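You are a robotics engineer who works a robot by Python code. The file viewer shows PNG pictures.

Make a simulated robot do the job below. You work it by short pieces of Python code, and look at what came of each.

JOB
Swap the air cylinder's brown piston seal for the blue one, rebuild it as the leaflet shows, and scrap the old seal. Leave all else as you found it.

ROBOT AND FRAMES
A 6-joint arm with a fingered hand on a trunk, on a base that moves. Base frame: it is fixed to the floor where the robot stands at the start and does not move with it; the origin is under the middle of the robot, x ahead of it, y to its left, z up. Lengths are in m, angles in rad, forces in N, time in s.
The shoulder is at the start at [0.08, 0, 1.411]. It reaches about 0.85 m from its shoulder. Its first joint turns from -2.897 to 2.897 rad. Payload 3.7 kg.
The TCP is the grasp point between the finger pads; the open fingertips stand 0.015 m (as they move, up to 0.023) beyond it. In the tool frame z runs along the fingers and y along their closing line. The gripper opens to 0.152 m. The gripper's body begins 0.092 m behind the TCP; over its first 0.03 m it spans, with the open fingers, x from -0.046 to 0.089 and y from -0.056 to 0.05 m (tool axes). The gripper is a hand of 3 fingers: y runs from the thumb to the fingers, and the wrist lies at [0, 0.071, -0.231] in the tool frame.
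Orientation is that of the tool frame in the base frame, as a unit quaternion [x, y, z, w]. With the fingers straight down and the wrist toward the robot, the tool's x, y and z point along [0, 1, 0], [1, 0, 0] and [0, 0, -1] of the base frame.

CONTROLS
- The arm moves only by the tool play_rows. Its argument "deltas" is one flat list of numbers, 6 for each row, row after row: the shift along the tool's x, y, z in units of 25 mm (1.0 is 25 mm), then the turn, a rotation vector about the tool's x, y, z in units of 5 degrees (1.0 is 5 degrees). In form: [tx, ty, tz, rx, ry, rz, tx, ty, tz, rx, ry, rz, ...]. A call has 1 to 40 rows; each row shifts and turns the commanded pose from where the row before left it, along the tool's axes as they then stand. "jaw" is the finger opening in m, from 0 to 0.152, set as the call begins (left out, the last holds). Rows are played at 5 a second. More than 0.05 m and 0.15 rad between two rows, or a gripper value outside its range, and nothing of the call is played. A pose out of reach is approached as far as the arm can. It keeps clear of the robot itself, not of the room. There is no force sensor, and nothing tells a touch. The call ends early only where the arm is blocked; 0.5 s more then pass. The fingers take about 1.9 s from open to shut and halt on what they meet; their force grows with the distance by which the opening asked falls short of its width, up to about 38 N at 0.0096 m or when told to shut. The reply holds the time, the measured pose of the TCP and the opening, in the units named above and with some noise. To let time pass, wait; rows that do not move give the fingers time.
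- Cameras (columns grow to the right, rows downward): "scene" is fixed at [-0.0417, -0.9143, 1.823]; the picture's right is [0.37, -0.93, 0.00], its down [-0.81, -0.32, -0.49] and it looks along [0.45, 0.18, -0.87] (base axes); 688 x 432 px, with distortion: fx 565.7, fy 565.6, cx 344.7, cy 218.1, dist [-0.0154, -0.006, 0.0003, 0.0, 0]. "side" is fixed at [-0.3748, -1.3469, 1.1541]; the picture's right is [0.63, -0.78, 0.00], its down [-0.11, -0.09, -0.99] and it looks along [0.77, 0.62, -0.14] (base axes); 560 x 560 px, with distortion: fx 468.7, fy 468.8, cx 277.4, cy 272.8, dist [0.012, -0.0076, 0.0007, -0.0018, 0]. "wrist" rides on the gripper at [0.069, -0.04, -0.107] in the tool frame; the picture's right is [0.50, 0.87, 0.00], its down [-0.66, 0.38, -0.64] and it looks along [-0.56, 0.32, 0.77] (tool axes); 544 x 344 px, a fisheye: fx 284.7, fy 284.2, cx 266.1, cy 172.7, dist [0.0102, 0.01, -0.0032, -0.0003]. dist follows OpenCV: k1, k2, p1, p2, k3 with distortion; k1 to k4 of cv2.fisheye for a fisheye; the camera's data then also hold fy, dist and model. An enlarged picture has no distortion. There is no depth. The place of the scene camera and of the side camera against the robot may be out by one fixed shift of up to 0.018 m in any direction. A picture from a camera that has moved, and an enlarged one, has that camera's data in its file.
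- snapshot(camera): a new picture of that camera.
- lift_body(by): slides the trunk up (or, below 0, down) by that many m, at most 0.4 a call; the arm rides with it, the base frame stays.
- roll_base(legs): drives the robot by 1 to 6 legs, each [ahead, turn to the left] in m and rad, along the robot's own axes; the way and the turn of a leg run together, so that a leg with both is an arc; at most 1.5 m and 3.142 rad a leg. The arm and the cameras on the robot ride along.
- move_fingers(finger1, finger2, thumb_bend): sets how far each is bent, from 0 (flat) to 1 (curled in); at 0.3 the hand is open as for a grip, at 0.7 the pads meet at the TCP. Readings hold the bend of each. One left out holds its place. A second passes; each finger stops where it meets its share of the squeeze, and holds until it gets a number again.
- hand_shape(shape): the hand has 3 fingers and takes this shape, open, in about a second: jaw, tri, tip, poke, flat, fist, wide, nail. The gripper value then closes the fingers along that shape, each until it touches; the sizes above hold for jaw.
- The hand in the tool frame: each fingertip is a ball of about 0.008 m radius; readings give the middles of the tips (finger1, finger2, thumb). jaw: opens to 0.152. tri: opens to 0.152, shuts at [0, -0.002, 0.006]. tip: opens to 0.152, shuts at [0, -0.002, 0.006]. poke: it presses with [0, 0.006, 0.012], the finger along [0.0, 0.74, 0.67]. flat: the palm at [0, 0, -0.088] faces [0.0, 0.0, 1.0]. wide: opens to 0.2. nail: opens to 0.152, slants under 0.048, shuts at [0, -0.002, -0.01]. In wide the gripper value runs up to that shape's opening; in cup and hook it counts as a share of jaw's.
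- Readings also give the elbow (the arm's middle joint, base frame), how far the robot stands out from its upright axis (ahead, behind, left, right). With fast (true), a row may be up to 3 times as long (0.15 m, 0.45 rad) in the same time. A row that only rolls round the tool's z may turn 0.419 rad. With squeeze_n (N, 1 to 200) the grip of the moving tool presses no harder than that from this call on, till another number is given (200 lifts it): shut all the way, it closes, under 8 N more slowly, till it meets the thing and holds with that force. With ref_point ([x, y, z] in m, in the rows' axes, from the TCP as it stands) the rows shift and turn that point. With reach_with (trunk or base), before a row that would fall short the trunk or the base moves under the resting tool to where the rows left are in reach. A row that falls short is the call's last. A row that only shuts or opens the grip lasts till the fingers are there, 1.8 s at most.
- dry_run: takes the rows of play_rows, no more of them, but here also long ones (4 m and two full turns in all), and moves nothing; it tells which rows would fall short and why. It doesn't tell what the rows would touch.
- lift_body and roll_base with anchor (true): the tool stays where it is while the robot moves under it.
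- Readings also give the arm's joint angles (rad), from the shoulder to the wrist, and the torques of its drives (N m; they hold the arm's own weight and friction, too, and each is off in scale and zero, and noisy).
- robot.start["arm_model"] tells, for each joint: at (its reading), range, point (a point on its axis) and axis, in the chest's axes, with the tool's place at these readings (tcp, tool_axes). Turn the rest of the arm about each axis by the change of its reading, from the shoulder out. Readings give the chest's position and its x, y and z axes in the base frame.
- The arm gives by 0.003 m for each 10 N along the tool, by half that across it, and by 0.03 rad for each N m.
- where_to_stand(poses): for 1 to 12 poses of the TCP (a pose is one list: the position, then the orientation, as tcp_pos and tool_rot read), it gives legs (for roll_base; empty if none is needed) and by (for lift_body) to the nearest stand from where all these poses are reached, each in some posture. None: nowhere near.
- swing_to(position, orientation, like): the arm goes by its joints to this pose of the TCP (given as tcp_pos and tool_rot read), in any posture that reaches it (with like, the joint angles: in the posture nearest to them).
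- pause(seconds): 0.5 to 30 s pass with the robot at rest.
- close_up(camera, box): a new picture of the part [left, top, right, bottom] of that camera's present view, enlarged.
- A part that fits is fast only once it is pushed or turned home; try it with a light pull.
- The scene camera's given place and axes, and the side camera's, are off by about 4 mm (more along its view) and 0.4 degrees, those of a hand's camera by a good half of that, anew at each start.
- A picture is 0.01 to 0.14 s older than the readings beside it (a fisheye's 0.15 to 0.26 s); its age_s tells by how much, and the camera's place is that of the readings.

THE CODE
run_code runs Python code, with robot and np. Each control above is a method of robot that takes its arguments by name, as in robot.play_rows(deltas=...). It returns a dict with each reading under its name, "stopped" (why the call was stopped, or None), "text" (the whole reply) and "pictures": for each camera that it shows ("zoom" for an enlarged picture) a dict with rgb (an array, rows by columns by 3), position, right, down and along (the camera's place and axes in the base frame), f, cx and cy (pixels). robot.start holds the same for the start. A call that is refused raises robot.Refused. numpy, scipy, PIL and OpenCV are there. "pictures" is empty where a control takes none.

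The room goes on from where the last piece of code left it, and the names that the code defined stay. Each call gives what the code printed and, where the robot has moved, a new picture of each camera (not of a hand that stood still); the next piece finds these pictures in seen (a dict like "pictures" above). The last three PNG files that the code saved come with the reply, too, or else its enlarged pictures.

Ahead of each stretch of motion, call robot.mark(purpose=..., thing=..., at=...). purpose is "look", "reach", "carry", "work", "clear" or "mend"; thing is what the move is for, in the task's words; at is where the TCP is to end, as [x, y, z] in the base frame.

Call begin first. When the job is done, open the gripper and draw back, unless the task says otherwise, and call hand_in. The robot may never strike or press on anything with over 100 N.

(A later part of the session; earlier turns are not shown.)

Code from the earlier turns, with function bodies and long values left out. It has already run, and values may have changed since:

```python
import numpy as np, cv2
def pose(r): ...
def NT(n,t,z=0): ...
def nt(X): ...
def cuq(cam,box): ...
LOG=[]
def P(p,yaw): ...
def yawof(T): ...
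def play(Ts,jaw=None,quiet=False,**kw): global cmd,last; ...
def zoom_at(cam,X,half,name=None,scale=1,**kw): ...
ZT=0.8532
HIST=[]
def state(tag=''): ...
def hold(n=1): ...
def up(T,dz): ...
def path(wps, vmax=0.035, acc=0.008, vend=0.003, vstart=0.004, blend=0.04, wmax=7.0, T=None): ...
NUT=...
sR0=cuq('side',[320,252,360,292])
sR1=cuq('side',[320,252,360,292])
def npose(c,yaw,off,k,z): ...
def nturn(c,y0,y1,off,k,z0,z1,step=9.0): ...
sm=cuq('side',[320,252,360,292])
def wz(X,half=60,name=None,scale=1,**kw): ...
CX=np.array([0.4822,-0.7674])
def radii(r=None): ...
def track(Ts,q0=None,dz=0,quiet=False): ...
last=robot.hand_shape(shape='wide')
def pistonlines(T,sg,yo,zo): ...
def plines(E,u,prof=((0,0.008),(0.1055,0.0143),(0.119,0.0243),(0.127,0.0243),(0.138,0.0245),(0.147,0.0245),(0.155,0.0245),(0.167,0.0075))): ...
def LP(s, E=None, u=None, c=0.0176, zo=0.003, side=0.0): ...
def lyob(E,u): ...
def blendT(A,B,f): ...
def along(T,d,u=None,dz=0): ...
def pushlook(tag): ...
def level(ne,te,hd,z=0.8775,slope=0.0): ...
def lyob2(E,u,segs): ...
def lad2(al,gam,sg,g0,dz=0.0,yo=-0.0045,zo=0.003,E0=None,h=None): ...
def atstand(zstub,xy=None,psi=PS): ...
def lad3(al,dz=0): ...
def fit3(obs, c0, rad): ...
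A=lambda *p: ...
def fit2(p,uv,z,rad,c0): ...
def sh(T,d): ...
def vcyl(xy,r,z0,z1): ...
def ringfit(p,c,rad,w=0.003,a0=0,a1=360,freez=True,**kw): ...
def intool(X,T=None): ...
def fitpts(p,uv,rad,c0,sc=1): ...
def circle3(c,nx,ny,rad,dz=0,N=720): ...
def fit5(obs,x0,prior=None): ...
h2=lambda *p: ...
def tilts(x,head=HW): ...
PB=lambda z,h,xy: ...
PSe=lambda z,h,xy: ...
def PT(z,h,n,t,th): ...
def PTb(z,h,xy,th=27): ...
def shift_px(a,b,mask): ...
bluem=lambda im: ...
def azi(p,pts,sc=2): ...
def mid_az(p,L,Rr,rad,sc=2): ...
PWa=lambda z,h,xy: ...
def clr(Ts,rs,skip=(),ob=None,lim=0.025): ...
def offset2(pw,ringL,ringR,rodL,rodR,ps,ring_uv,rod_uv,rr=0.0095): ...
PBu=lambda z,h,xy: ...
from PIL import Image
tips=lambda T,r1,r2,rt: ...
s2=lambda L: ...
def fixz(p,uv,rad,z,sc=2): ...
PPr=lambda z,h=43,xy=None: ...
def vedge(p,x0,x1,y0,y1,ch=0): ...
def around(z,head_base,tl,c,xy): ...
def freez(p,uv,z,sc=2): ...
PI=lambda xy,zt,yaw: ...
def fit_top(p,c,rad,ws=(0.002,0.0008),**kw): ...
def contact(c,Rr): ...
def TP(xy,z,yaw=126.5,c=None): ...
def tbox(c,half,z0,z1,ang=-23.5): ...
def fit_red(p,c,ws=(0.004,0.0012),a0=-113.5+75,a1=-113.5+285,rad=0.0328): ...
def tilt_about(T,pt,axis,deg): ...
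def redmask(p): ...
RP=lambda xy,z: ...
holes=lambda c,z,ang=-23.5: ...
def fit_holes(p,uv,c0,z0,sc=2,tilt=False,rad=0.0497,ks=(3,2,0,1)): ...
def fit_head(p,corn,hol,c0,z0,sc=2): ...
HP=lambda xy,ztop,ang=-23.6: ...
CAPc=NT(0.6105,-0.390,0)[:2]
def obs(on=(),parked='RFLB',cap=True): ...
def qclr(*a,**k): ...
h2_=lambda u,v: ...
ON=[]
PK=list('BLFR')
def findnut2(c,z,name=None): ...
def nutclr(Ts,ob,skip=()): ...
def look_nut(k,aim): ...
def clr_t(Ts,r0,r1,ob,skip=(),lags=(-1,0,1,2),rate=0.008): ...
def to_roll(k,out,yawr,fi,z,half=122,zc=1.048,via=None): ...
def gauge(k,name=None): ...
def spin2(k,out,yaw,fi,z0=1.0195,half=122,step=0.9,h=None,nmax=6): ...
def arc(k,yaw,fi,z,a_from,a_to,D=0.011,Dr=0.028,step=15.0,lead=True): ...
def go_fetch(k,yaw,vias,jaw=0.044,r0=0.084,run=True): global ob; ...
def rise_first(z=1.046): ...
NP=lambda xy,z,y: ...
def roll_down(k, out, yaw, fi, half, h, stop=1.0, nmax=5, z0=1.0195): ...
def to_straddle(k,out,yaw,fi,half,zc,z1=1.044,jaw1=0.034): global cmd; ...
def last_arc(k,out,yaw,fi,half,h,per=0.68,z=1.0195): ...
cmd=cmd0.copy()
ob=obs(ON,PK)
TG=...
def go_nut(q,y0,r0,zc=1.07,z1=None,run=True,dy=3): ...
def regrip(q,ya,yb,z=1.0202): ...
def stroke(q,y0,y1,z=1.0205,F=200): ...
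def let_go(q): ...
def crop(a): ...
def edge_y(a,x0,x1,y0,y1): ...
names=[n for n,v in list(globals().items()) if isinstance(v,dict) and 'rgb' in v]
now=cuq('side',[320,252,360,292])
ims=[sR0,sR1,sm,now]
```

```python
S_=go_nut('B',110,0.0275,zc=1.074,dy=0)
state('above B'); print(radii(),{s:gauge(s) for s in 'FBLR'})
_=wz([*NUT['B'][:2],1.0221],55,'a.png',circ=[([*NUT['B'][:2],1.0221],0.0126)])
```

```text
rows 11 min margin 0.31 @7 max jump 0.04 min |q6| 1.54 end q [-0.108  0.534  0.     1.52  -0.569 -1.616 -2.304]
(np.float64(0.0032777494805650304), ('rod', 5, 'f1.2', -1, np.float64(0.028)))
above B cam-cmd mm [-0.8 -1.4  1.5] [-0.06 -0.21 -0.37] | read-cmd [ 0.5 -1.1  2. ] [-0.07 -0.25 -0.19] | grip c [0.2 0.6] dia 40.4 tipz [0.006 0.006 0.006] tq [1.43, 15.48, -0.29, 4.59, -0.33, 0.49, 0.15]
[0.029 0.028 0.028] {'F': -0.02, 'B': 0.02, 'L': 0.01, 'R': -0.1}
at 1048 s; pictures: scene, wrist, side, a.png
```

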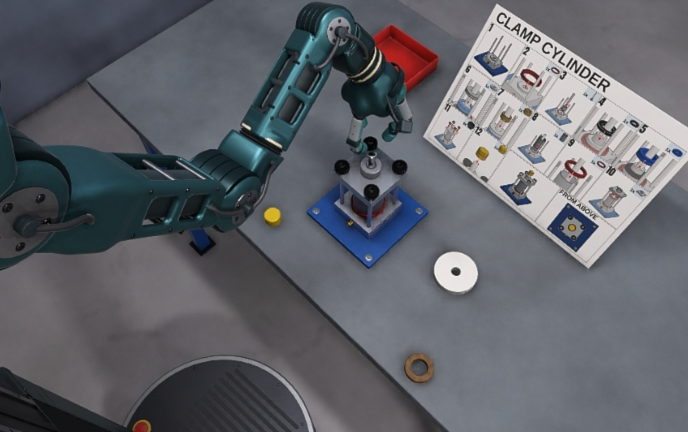

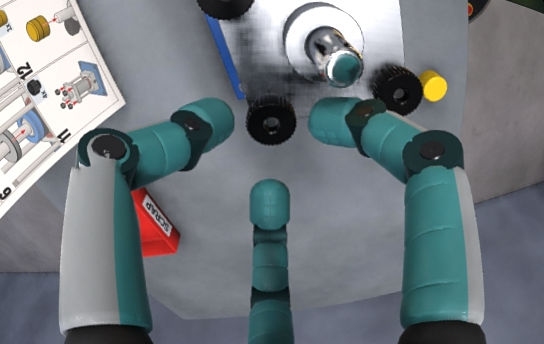

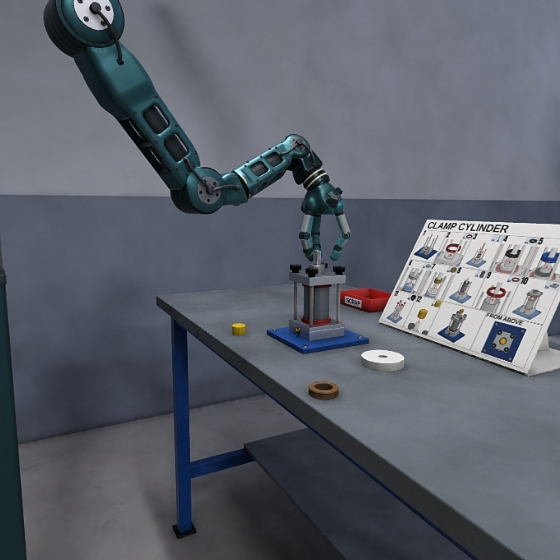

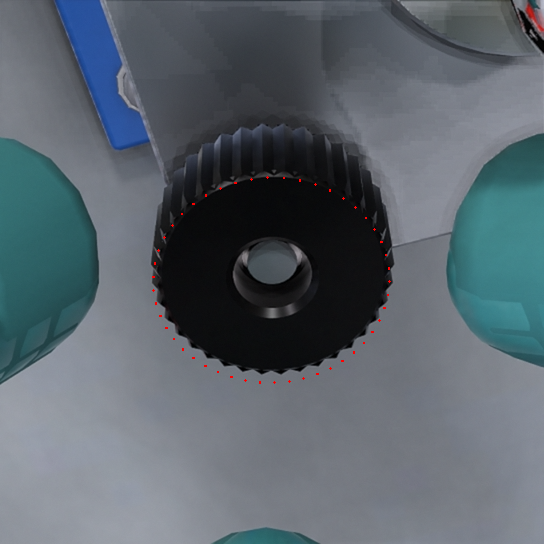

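```python
q='B'; kk,off,_,_,jw=TG[q]; z=1.0210; S_[2,3]=z
Ts=nturn(NUT[q],110,61,off,kk,z,z,step=6.0); m=track(Ts); c=clr(Ts,(0.0212,0.0155,0.0212),ob=ob,skip=('nutB','studB','headp')); c2=clr([Ts[-1]],(0.0275,)*3,ob=ob,skip=('nutB','studB','headp'))
assert m>0.04 and c>0.003 and c2>0.002
play(path([S_],vmax=0.008,vstart=0.004,vend=0.002),quiet=True)
robot.mark(purpose='work',thing='knurled nut',at=[*NUT['B'][:2],1.021])
stroke('B',110,61,z=z); print({s:gauge(s) for s in 'FBLR'})
```

```text
rows 9 min margin 0.06 @8 max jump 0.10 min |q6| 1.59 end q [-0.12   0.713  0.     1.112 -0.725 -1.95  -1.517]
boss 6.8@0(f1.2)  rod 12.0@0(f1.1)  nutL 13.6@1(f1.1)  nutR 13.8@8(ft.1)  studL 23.7@1(f1.1)  studR 23.9@8(ft.1)
boss 8.2@0(ft.2)  nutR 10.2@0(ft.1)  rod 15.2@0(ft.1)  studR 19.8@0(ft.1)
B t 1053.6 gauge 0.03 -> nan tq [-0.64, -0.18, -0.14] [-1.0, 0.94, 0.7] radii [0.018 0.015 0.018] [0.018 0.015 0.017] yaw 60.9
{'F': -0.02, 'B': nan, 'L': -0.1, 'R': -0.34}
at 1054 s; pictures: scene, wrist, side, b.png, a.png
```

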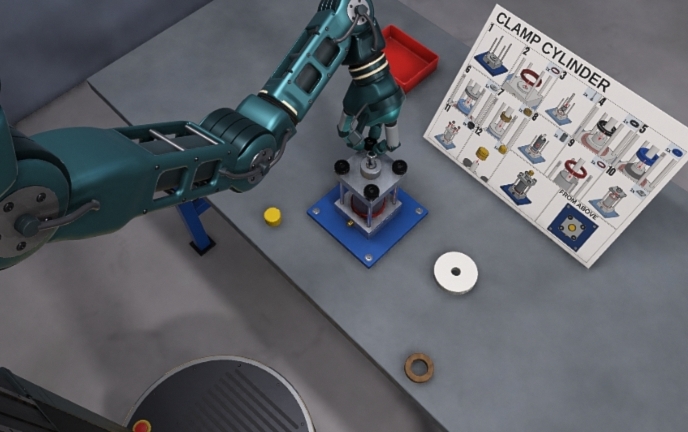

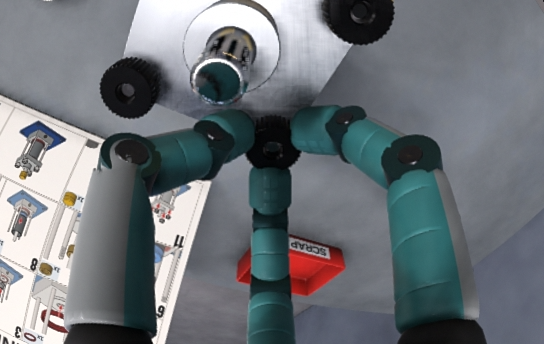

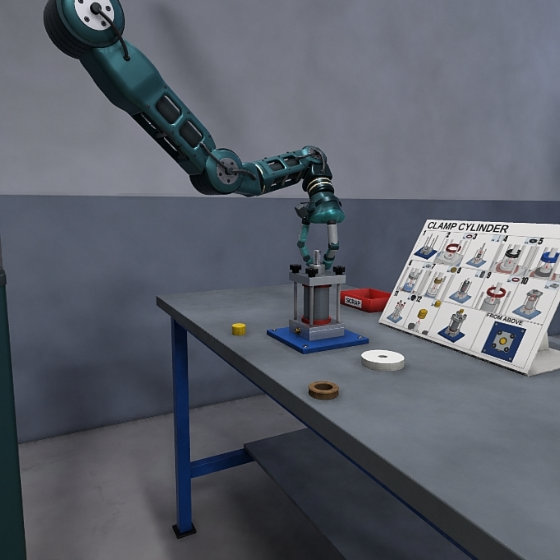

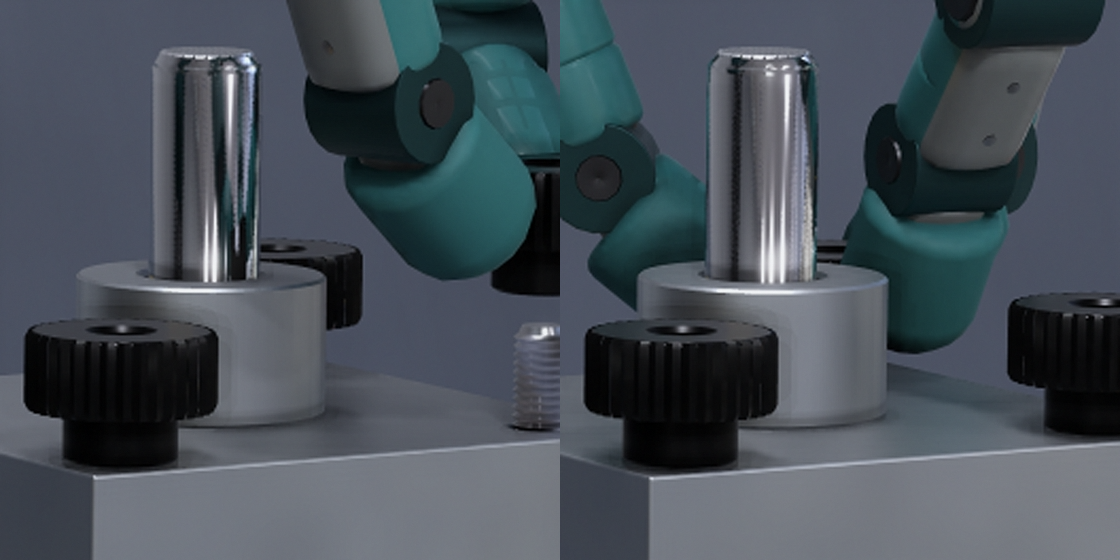

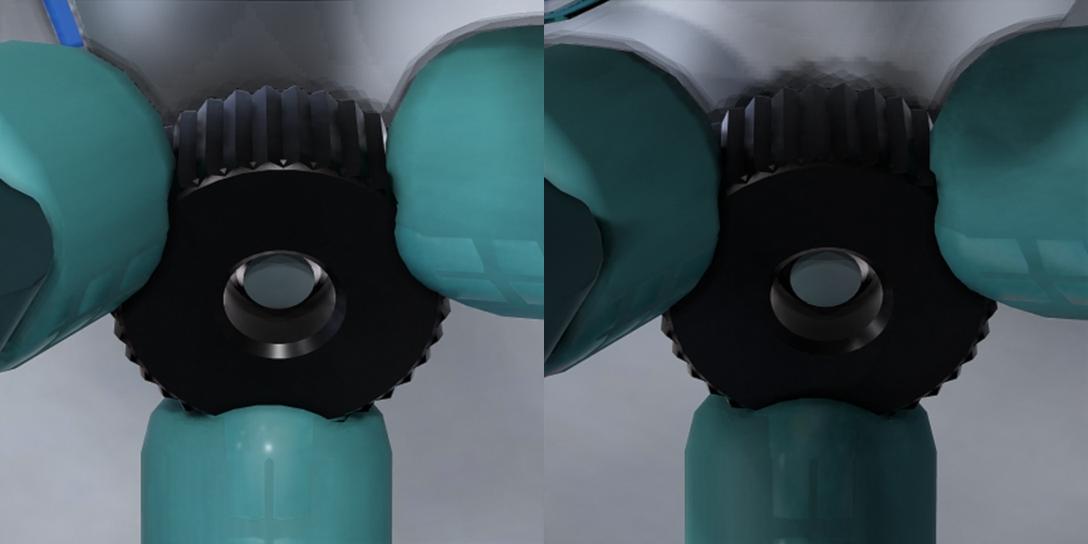

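```python
let_go('B')
S_=go_nut('F',138,0.0275,zc=1.078,z1=None,dy=3)
state('above F'); print(radii(),{s:gauge(s) for s in 'FBLR'})
_=wz([*NUT['F'][:2],1.0221],55,'a.png',circ=[([*NUT['F'][:2],1.0221],0.0126)])
```

```text
released B -1.43 [0.029 0.027 0.028]
rows 17 min margin -0.06 @3 max jump 0.15 min |q6| 1.55 end q [ 0.15   0.268  0.     1.97  -0.157 -1.555 -2.949]
(np.float64(0.00426394662465349), ('nutB', 0, 'f1.2', -1, np.float64(0.028)))
Traceback (most recent call last):
  File "code368", line 2, in <module>
    S_=go_nut('F',138,0.0275,zc=1.078,z1=None,dy=3)
  File "code352", line 10, in go_nut
    assert m>0.025 and c[0]>0.001
           ^^^^^^^^^^^^^^^^^^^^^^
AssertionError
at 1056 s; pictures: scene, wrist, side, 2339_zoom.png
```

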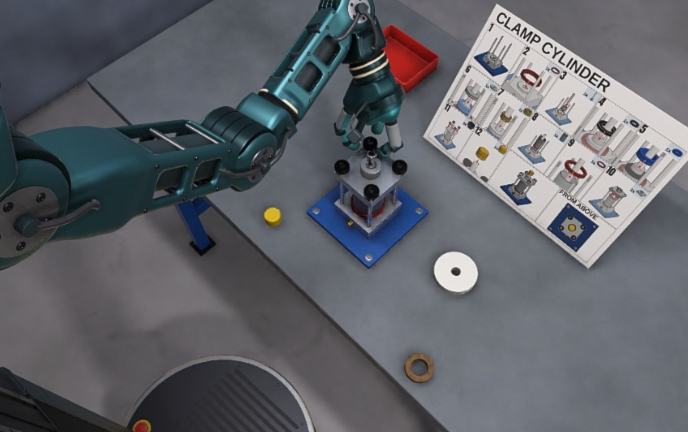

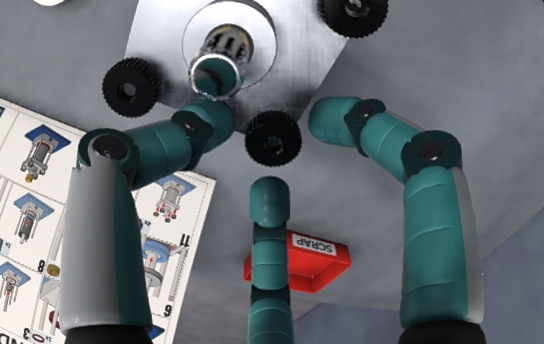

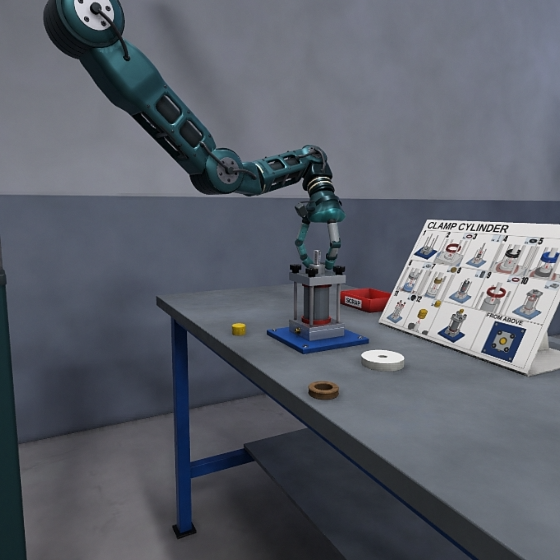

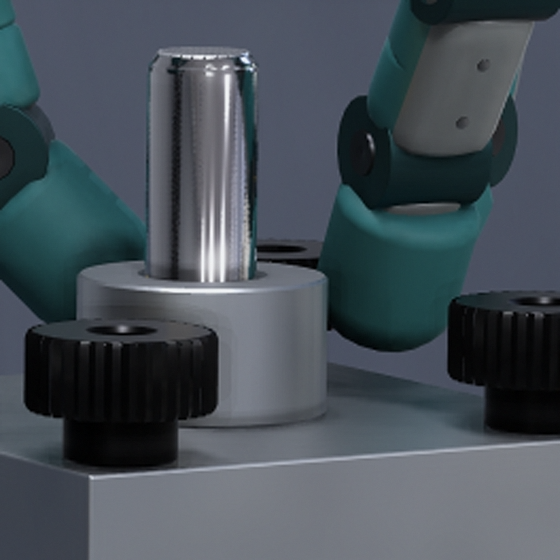

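```python
kk,off,_,_,jw=TG['F']; S_=npose(NUT['F'],138,off,kk,1.0218)
a1=npose(NUT['B'],68,0.004,1,1.042); a=npose(NUT['B'],84,0.004,1,1.079); b=npose(NUT['F'],135,off,kk,1.079)
Ts=path([(a1,0.013),(a,0.018),(b,0.02),(up(S_,0.017),0.014)],vmax=0.02,vstart=0.005,vend=0.005,blend=[0.008,0.012,0.012],wmax=8)
m=track(Ts); c=clr(Ts,(0.0275,)*3,ob=ob,skip=('headp',)); assert m>0.025 and c>0.002
robot.mark(purpose='reach',thing='knurled nut',at=list(S_[:3,3]))
play(Ts,quiet=True)
state('above F'); print(radii(),{s:gauge(s) for s in 'FBLR'})
_=wz([*NUT['F'][:2],1.0221],55,'a.png',circ=[([*NUT['F'][:2],1.0221],0.0126)]); _=gauge('B','b.png')
```

```text
rows 14 min margin 0.05 @13 max jump 0.15 min |q6| 1.55 end q [ 0.15   0.268  0.     1.97  -0.157 -1.555 -2.949]
nutB 4.2@0(f1.2)  nutF 6.8@13(f2.2)  rod 11.2@8(f2.2)  boss 11.8@0(ft.2)  studB 14.1@0(f1.2)  nutR 16.7@0(ft.2)  studF 16.9@13(f2.2)  nutL 24.8@13(f2.2)
above F cam-cmd mm [-1.8  0.2  2.5] [-0.09 -0.19  0.09] | read-cmd [-0.4  0.1  1.6] [ 0.05 -0.1   0.05] | grip c [ 1.1 -0.1] dia 39.1 tipz [0.007 0.007 0.006] tq [0.48, 11.42, -0.07, 4.42, -0.22, 0.64, 0.19]
[0.029 0.027 0.028] {'F': -0.01, 'B': -0.07, 'L': 0.02, 'R': -0.1}
at 1059 s; pictures: scene, wrist, side, a.png, b.png
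```

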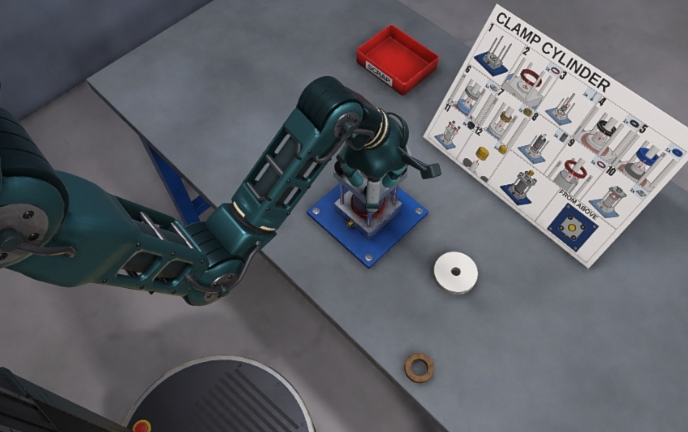

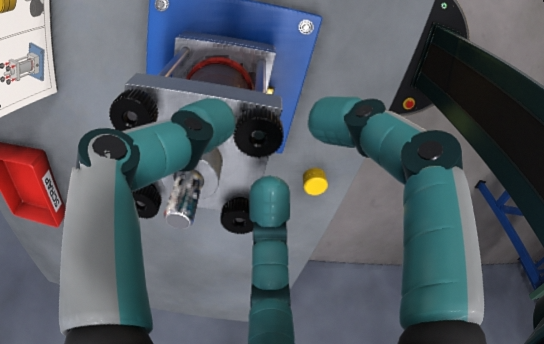

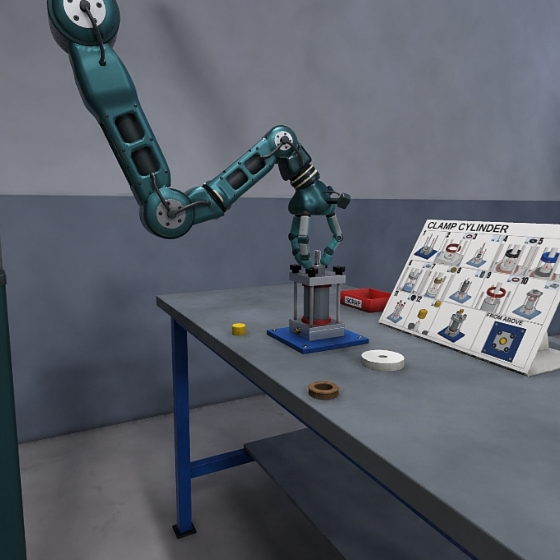

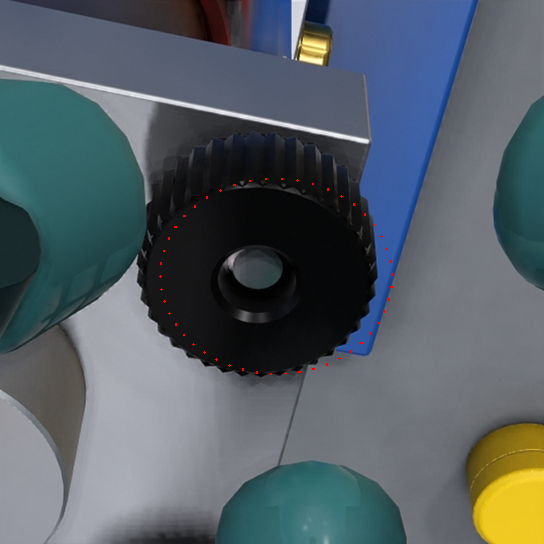

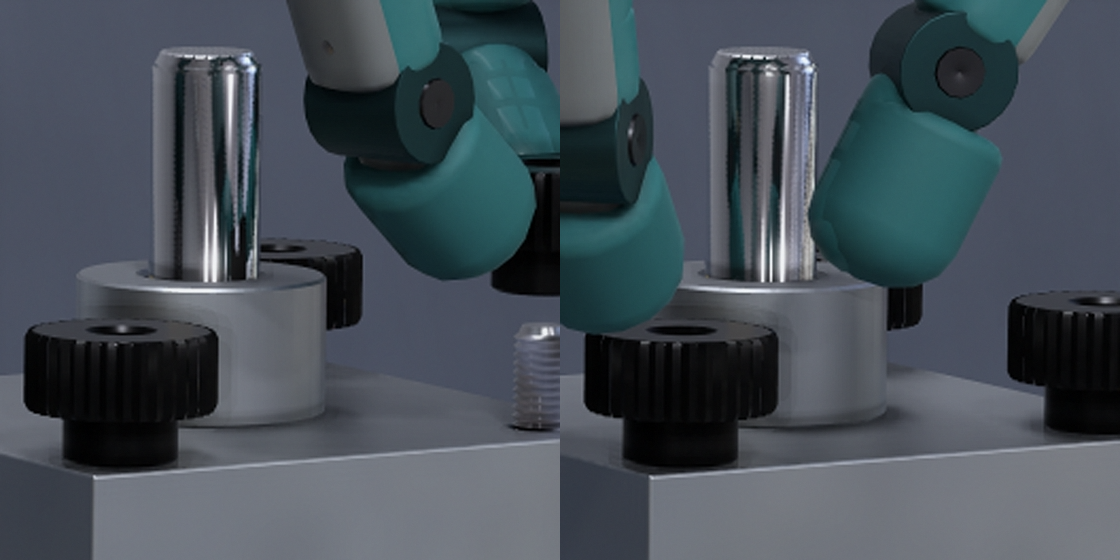

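```python
q='F'; z=1.0208; cF=NUT['F'][:2]+np.array([0.0016,-0.0004])
S_=npose(cF,138,off,kk,z); Ts=nturn(cF,138,112,off,kk,z,z,step=6.0)
play(path([S_],vmax=0.008,vstart=0.004,vend=0.002),quiet=True); state('at F')
robot.mark(purpose='work',thing='knurled nut',at=[*NUT['F'][:2],1.021])
play(hold(1),jaw=0,squeeze_n=200,quiet=True); play(hold(1),quiet=True); print({s:gauge(s) for s in 'FBLR'},last['joint torques'],radii()); pa=wz([*NUT[q][:2],1.0221],45)
play(Ts,quiet=True); print({s:gauge(s) for s in 'FBLR'},last['joint torques'],radii()); pb=wz([*NUT[q][:2],1.0221],45)
Image.fromarray(np.hstack([pa['rgb'],pb['rgb']])).save('a.png'); _=gauge('F','b.png')
```

```text
at F cam-cmd mm [-1.9 -1.7  1.8] [ 0.01 -0.01  0.05] | read-cmd [ 0.2 -2.7  1.7] [ 0.05 -0.1  -0.1 ] | grip c [ 1.1 -0.1] dia 39.1 tipz [0.007 0.007 0.006] tq [0.66, 11.35, 0.15, 4.59, -0.17, 0.77, 0.12]
{'F': -0.03, 'B': nan, 'L': 0.0, 'R': -0.16} [-0.48, 14.34, -0.04, 5.73, 0.44, 1.6, 0.6] [0.008 0.023 0.016]
{'F': nan, 'B': 2.92, 'L': -0.04, 'R': -0.32} [-1.1, 17.29, -0.19, 5.99, 0.12, 2.47, 0.97] [0.008 0.023 0.016]
at 1065 s; pictures: scene, wrist, side, a.png, b.png
```

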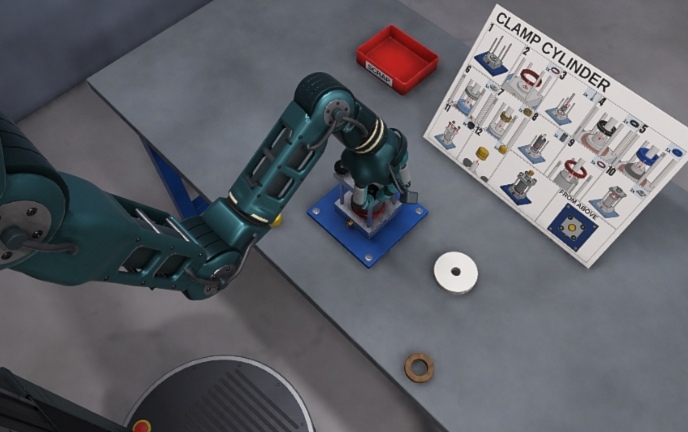

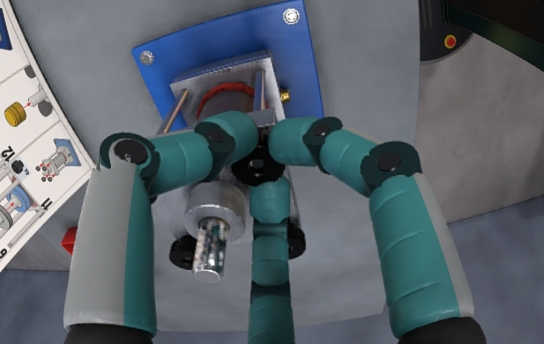

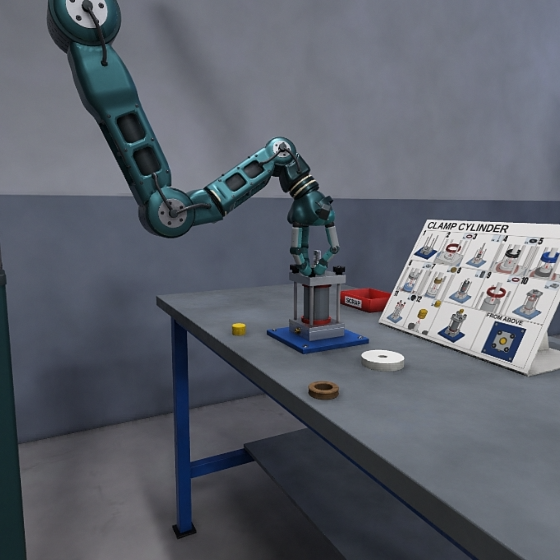

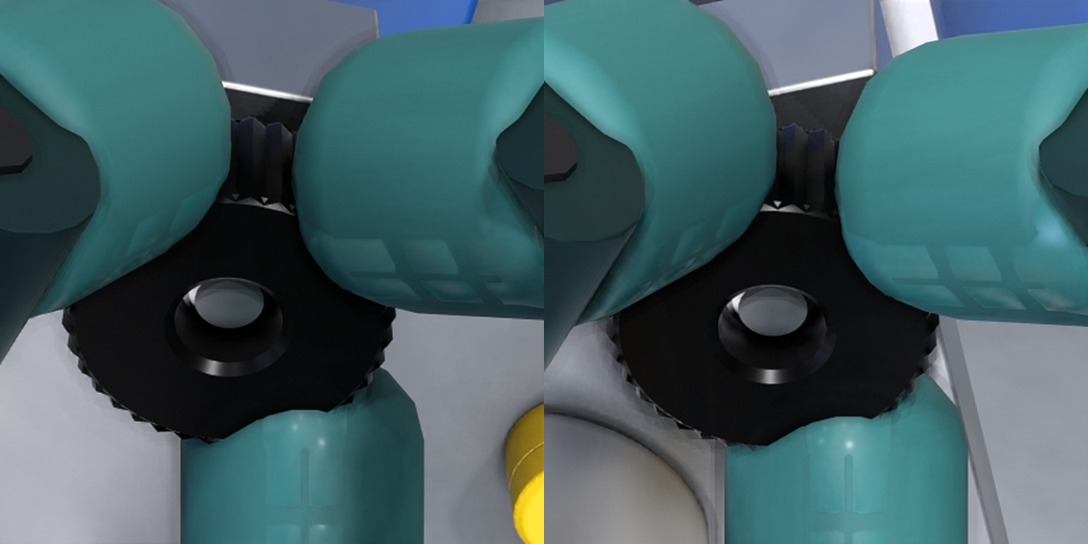

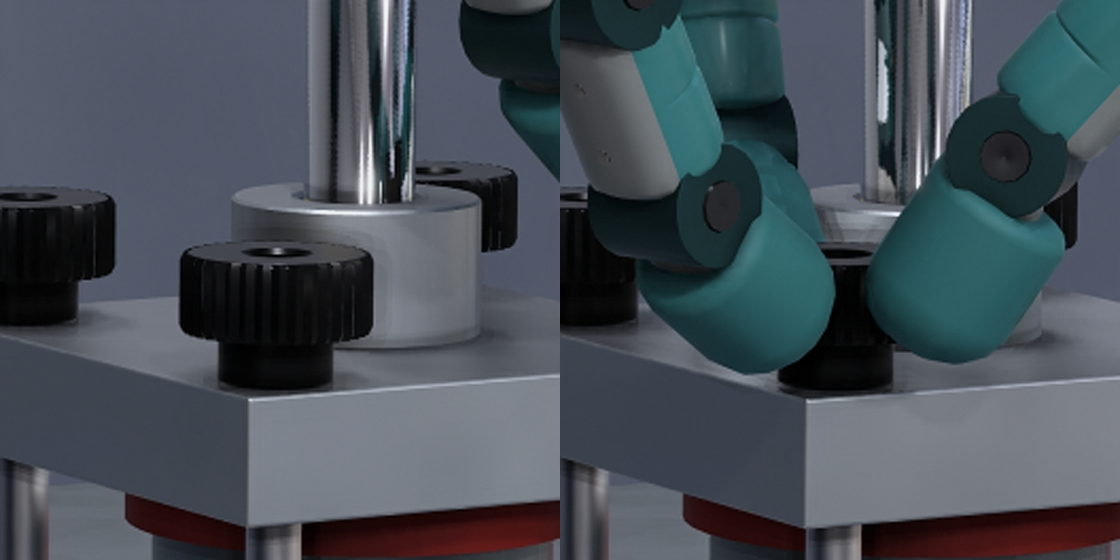

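```python
let_go('F')
print({s:gauge(s) for s in 'FBLR'}); print(CAPc,nt([*CAPc,0.87]))
pcs=zoom_at('side',[*CAPc,0.865],18,'a.png',circ=[([*CAPc,0.875],0.016),([*CAPc,ZT],0.016)])
pcw=wz([*CAPc,0.865],30,'b.png',circ=[([*CAPc,0.875],0.016)])
pcc=zoom_at('scene',[*CAPc,0.865],18,'c.png',circ=[([*CAPc,0.875],0.016),([*CAPc,ZT],0.016)])
for h in HIST:
    if 'cap' in h[0]: print(h[0],np.round(h[1][:3,3],4),round(yawof(h[1]),1),h[4]['joint torques'])
for r in LOG[:11]:
    T=pose(r); f=np.array(r['fingertips']); print(r['time_s'],np.round(T[:3,3],4),round(yawof(T),1),np.round(np.hypot(f[:,0],f[:,1])*1000,1),r['joint torques'])
```

```text
released F -0.05 [0.028 0.028 0.029]
{'F': -0.05, 'B': nan, 'L': 0.01, 'R': -0.08}
[ 0.404 -0.601] [ 0.611 -0.39   0.87 ]
above cap [ 0.482 -0.767  1.086] 120.0 [0.51, 14.34, -0.11, 4.53, -0.33, 0.62, 0.12]
around cap [ 0.484 -0.766  1.059] 120.0 [1.11, 13.62, -0.09, 4.51, -0.34, 0.65, 0.2]
cap down [ 0.403 -0.595  0.869] 135.0 [0.66, 7.24, -0.36, 5.15, -0.43, 0.34, 0.12]
cap set [ 0.403 -0.595  0.867] 135.0 [0.81, 7.41, -0.26, 5.18, -0.48, 0.47, 0.16]
17.2 [ 0.491 -0.751  1.127] 122.3 [53.5 53.7 54.6] [1.21, 15.58, -0.03, 3.86, -0.24, 0.6, 0.2]
19.1 [ 0.481 -0.769  1.069] 120.1 [31.1 17.2 32. ] [0.65, 3.31, -0.42, -0.75, 0.46, -0.54, 0.2]
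20.3 [ 0.48  -0.768  1.087] 120.1 [31.1 34.2 32. ] [0.69, 15.37, -0.25, 3.82, -0.31, 0.48, 0.07]
23.6 [ 0.483 -0.768  1.059] 120.1 [31.1 32.3 32. ] [1.11, 13.62, -0.09, 4.51, -0.34, 0.65, 0.2]
24.9 [ 0.482 -0.769  1.059] 120.1 [20.7 24.  21. ] [0.93, 14.24, -0.2, 4.59, -0.32, 0.69, 0.12]
26.3 [ 0.485 -0.768  1.072] 120.1 [19.2 21.1 20.2] [0.89, 17.11, 0.0, 5.22, -0.46, 0.86, 0.08]
27.4 [ 0.483 -0.768  1.087] 120.1 [19.2 21.1 20.2] [1.05, 16.87, 0.03, 5.31, -0.42, 0.8, 0.03]
29.2 [ 0.483 -0.768  1.105] 120.1 [19.2 21.1 20.2] [1.14, 15.32, -0.13, 3.92, -0.23, 0.54, 0.13]
33.1 [ 0.405 -0.597  0.87 ] 134.9 [19.2 21.1 18.8] [0.66, 7.24, -0.36, 5.15, -0.43, 0.34, 0.12]
33.8 [ 0.406 -0.598  0.867] 134.9 [19.2 21.1 18.8] [0.81, 7.41, -0.26, 5.18, -0.48, 0.47, 0.16]
36.1 [ 0.405 -0.595  0.902] 134.9 [30.  30.5 30.2] [0.62, 6.68, -0.19, 4.84, -0.45, 0.28, 0.03]
at 1066 s; pictures: scene, wrist, side, a.png, b.png, c.png
```

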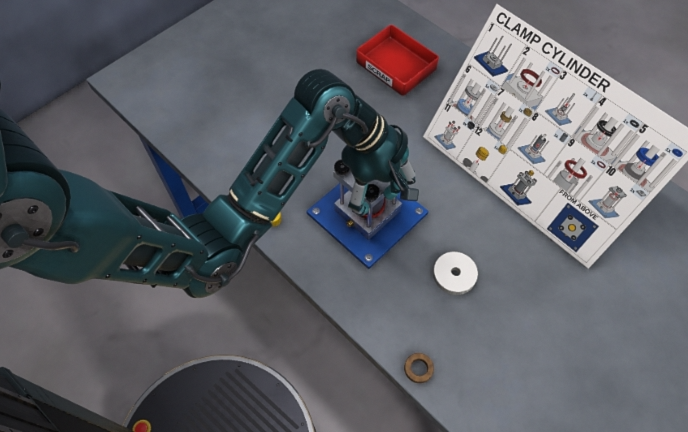

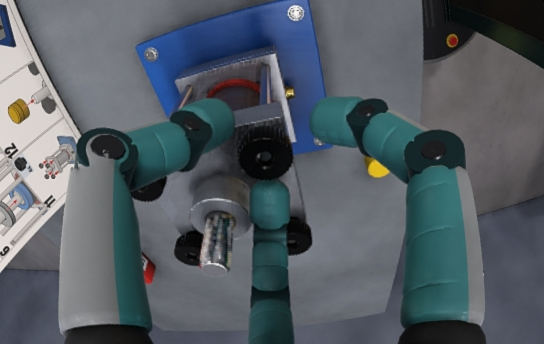

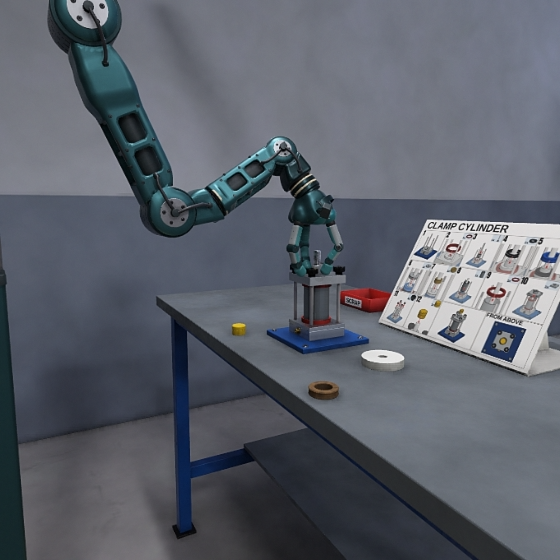

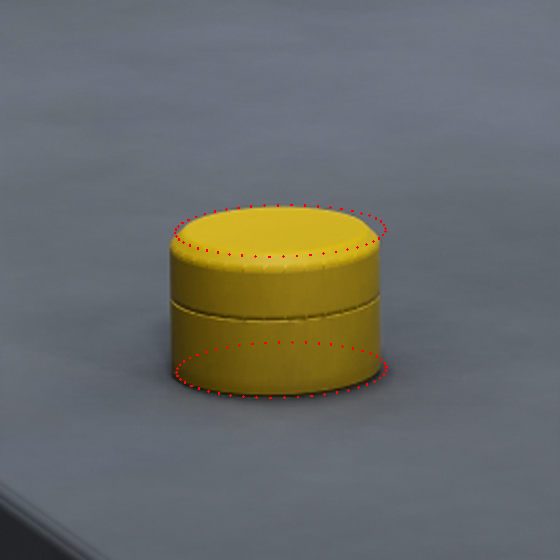

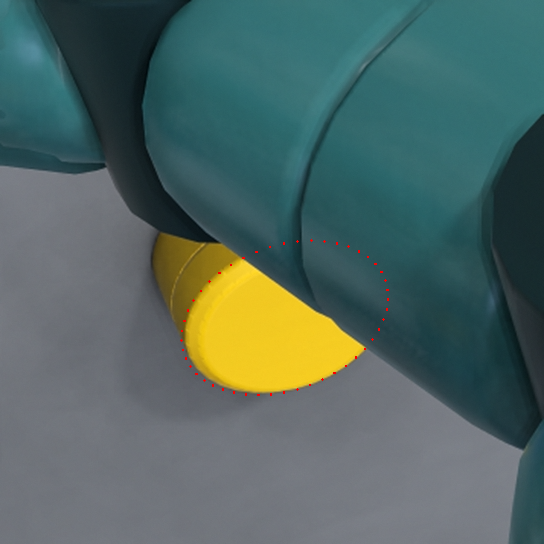

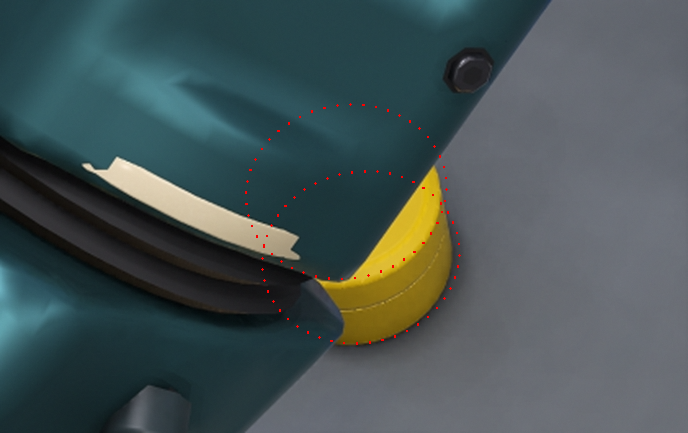

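```python
cc_=np.array(CAPc[:2])+np.array([-0.0005,0.0007]); yc=120
A_=P([*(cc_+np.array([0.001,-0.0012])),0.897],yc)
a=cmd.copy(); a[2,3]=1.046
T1=path([a],vmax=0.014,vstart=0.005,vend=0.012)
Ts=path([P(NT(0.665,-0.515,1.056),114),P(NT(0.615,-0.42,1.02),118),up(A_,0.04),(A_,0.012)],vmax=0.03,vstart=0.008,blend=[0.02,0.035,0.02],T=a)
m=track(T1+Ts); c1=clr(T1,(0.0285,)*3,ob=ob,skip=('headp','nutF')); c=clr_t(Ts,0.0285,0.037,ob); print(c)
assert m>0.03 and c[0]>0.002 and c1>0.001
robot.mark(purpose='reach',thing='yellow cap',at=[*cc_,0.8675])
play(T1,quiet=True); play(Ts,jaw=0.058,squeeze_n=200,quiet=True); state('above cap'); print(radii())
pw=wz([*cc_,0.875],60,'a.png',circ=[([*cc_,0.8735],0.016),([*cc_,ZT],0.016,(0,255,0))])
_=zoom_at('side',[*cc_,0.875],20,'b.png',circ=[([*cc_,ZT],0.016)])
print({s:gauge(s) for s in 'FBLR'})
```

```text
rows 18 min margin 0.20 @8 max jump 0.08 min |q6| 1.46 end q [-0.458  0.015  0.     1.737 -0.638 -1.461 -1.996]
boss 4.1@0(f2.2)  rod 8.2@0(f2.1)  nutL 14.8@0(f2.2)  studF 14.8@0(f2.2)  studL 24.1@0(f2.1)
(np.float64(0.01074149729896207), ('nutF', 0, 'ft.2', 1, np.float64(0.028)))
above cap cam-cmd mm [-1.7  0.3  2.2] [ 0.16 -0.14 -0.31] | read-cmd [-1.   0.9  2.3] [ 0.17 -0.19 -0.23] | grip c [-0.   0.3] dia 58.1 tipz [0.006 0.005 0.006] tq [1.19, 8.16, -0.51, 5.03, -0.47, 0.29, 0.06]
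[0.037 0.037 0.037]
{'F': -0.04, 'B': -0.07, 'L': 0.01, 'R': -0.09}
at 1071 s; pictures: scene, wrist, side, a.png, b.png
```

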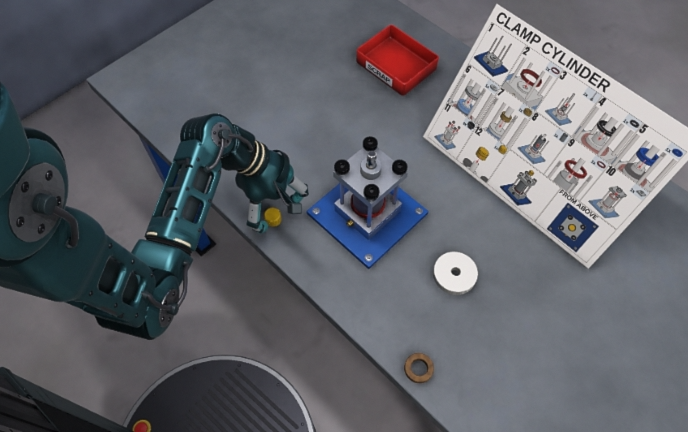

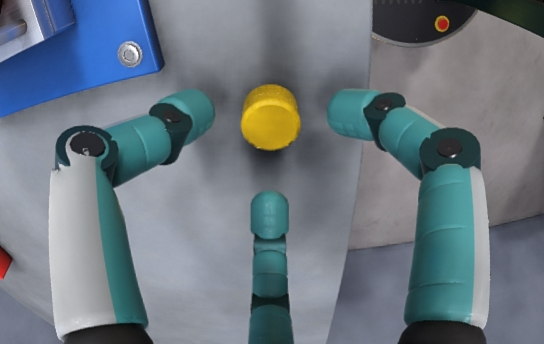

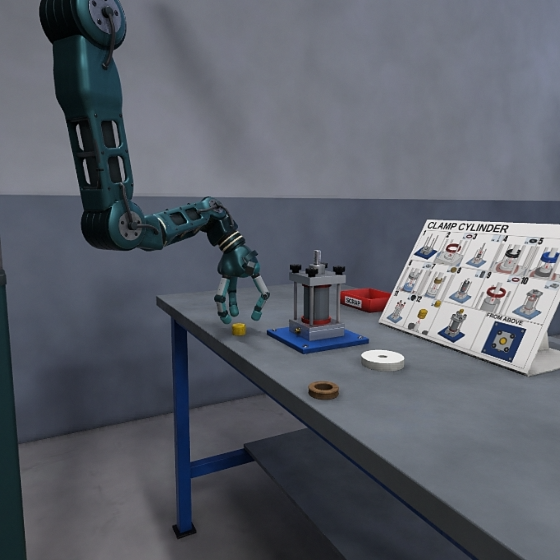

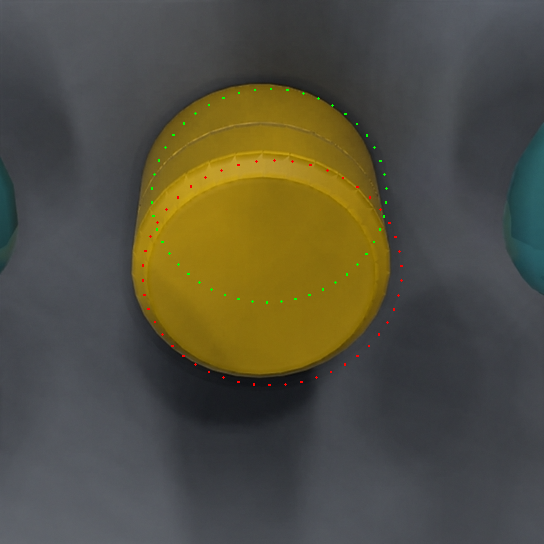

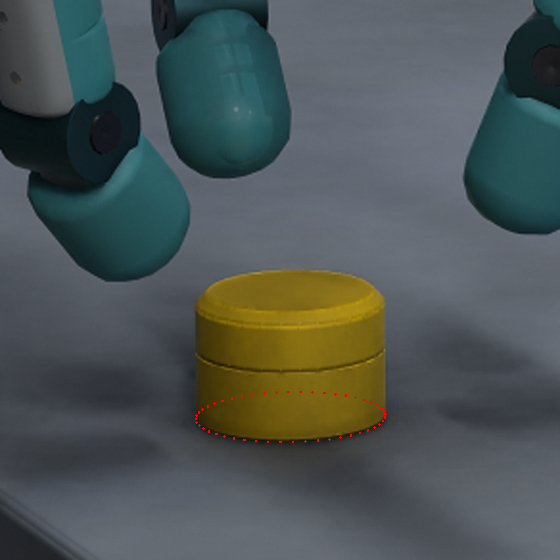

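```python
cg=cc_+np.array([0.0014,-0.0008]); G=P([*cg,0.8678],yc)
play(path([G],vmax=0.010,vstart=0.004,vend=0.002),quiet=True)
play(hold(1),jaw=0,squeeze_n=30,quiet=True); play(hold(2),quiet=True); state('cap grip'); print(radii())
pw=wz([*cg,0.872],60,'a.png',scale=2,circ=[([*cg,0.8735],0.016),([*cg,0.875],0.0143)])
_=zoom_at('side',[*cc_,0.868],20,'b.png',circ=[([*cc_,ZT],0.016)])
```

```text
cap grip cam-cmd mm [-0.5 -1.1  1.1] [ 0.22 -0.17 -0.21] | read-cmd [ 0.2 -0.1  1.2] [ 0.25 -0.05 -0.23] | grip c [-1.1  1.8] dia 26.2 tipz [0.007 0.006 0.004] tq [1.11, 8.16, -0.29, 4.81, -0.48, 0.18, 0.14]
[0.021 0.023 0.019]
at 1075 s; pictures: scene, wrist, side, a.png, b.png
```

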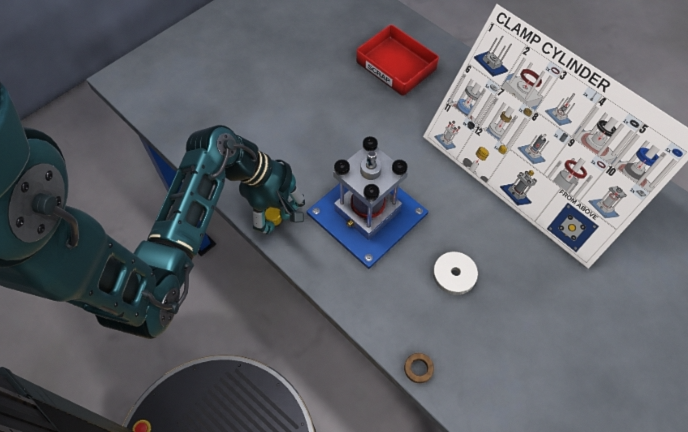

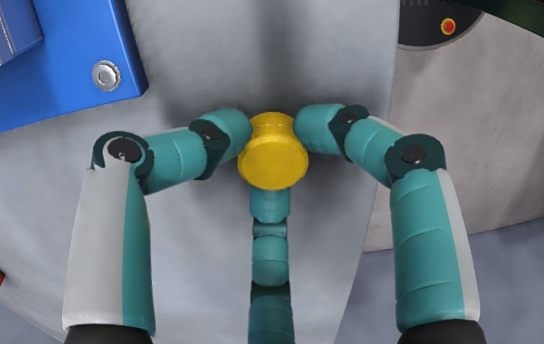

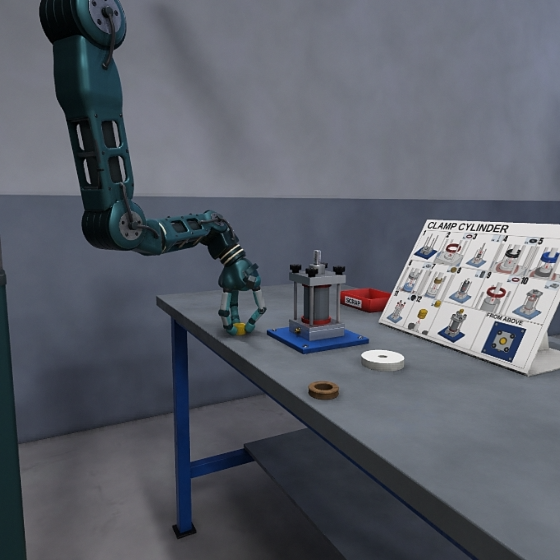

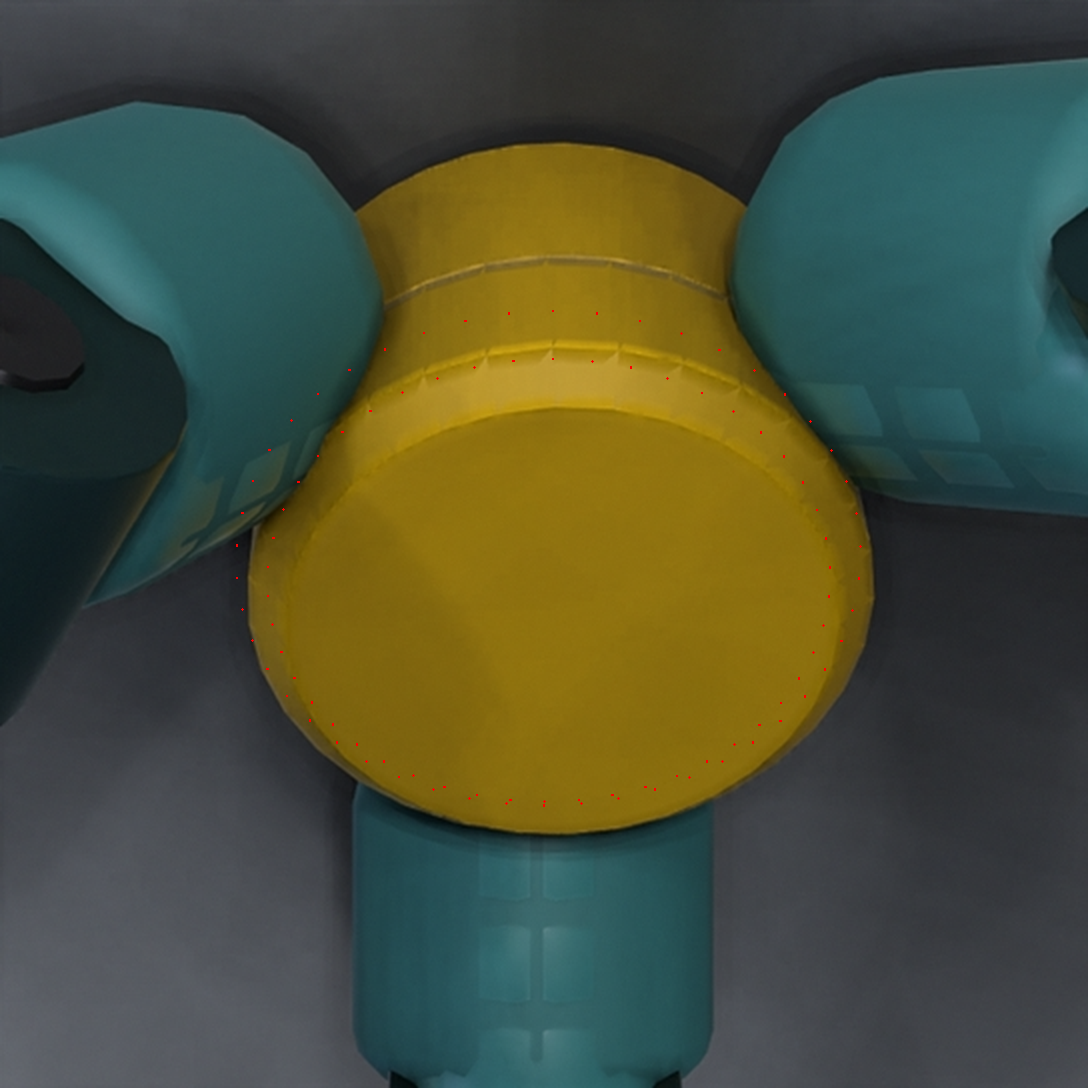

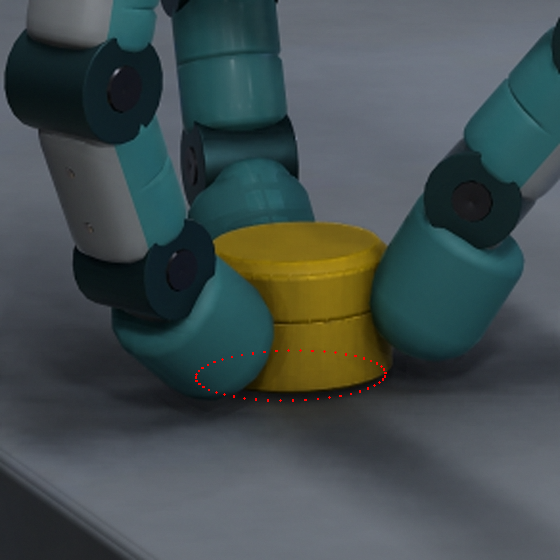

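```python
ccap=np.array([-0.0007,0.0013]); ob=obs(ON,PK,cap=False)
aimc=np.array(CX[:2])+np.array([0.001,-0.0006]); CPz=lambda xy,z: TP(xy,z,yc,ccap)
E=CPz(aimc,1.077)
Ts=path([(up(cmd,0.03),0.016),P(NT(0.635,-0.41,1.02),yc),P(NT(0.70,-0.465,1.092),yc),(up(E,0.012),0.02),(E,0.01)],vmax=0.03,vstart=0.004,blend=[0.015,0.035,0.03,0.008])
m=track(Ts); c=clr(Ts[1:],(0.022,)*3,ob=ob,skip=('table',))
X=np.array([(T@[0,0,z,1])[:3] for T in Ts for z in (0.0,0.006)]); print({k_:round(float((f(X)-0.018).min()*1000),1) for k_,f in ob.items() if k_!='table' and (f(X)-0.018).min()<0.02})
assert m>0.03 and c>0.004
robot.mark(purpose='carry',thing='yellow cap',at=[*CX[:2],1.058])
play(Ts,quiet=True); state('cap over rod'); print(radii())
def look_cap():
    z=cmd[2,3]
    pd=zoom_at('side',[*CX[:2],1.058],16,'a.png',scale=2,circ=[([*CX[:2],z-0.0146],0.016),([*CX[:2],z+0.0055],0.016),([*CX[:2],1.056],0.007,(0,255,0))])
    pw=wz([*aimc,1.06],66,'b.png',scale=2,circ=[([*aimc,z+0.0057],0.016),([*aimc,z-0.0146],0.016),([*aimc,1.0233],0.018,(0,255,255)),([*aimc,1.0233],0.008,(0,255,0))])
    ps=zoom_at('scene',[*CX[:2],1.058],16,'c.png',circ=[([*CX[:2],z+0.0057],0.016),([*CX[:2],1.0233],0.018,(0,255,255))])
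    return pd,pw,ps
pd,pw,ps=look_cap()
```

```text
rows 17 min margin 0.16 @10 max jump 0.08 min |q6| 1.40 end q [-0.004  0.451  0.     1.828 -0.439 -1.701 -2.615]
rod 9.8@15(f2.2)
{'rod': -3.0}
cap over rod cam-cmd mm [-0.3 -1.3 -0.2] [-0.14 -0.15 -0.16] | read-cmd [-0. -2.  0.] [ 0.06 -0.22 -0.2 ] | grip c [-1.9  1.2] dia 25.2 tipz [0.006 0.006 0.004] tq [0.89, 15.21, -0.07, 4.06, -0.41, 0.72, 0.23]
[0.019 0.023 0.019]
at 1079 s; pictures: scene, wrist, side, a.png, b.png, c.png
```

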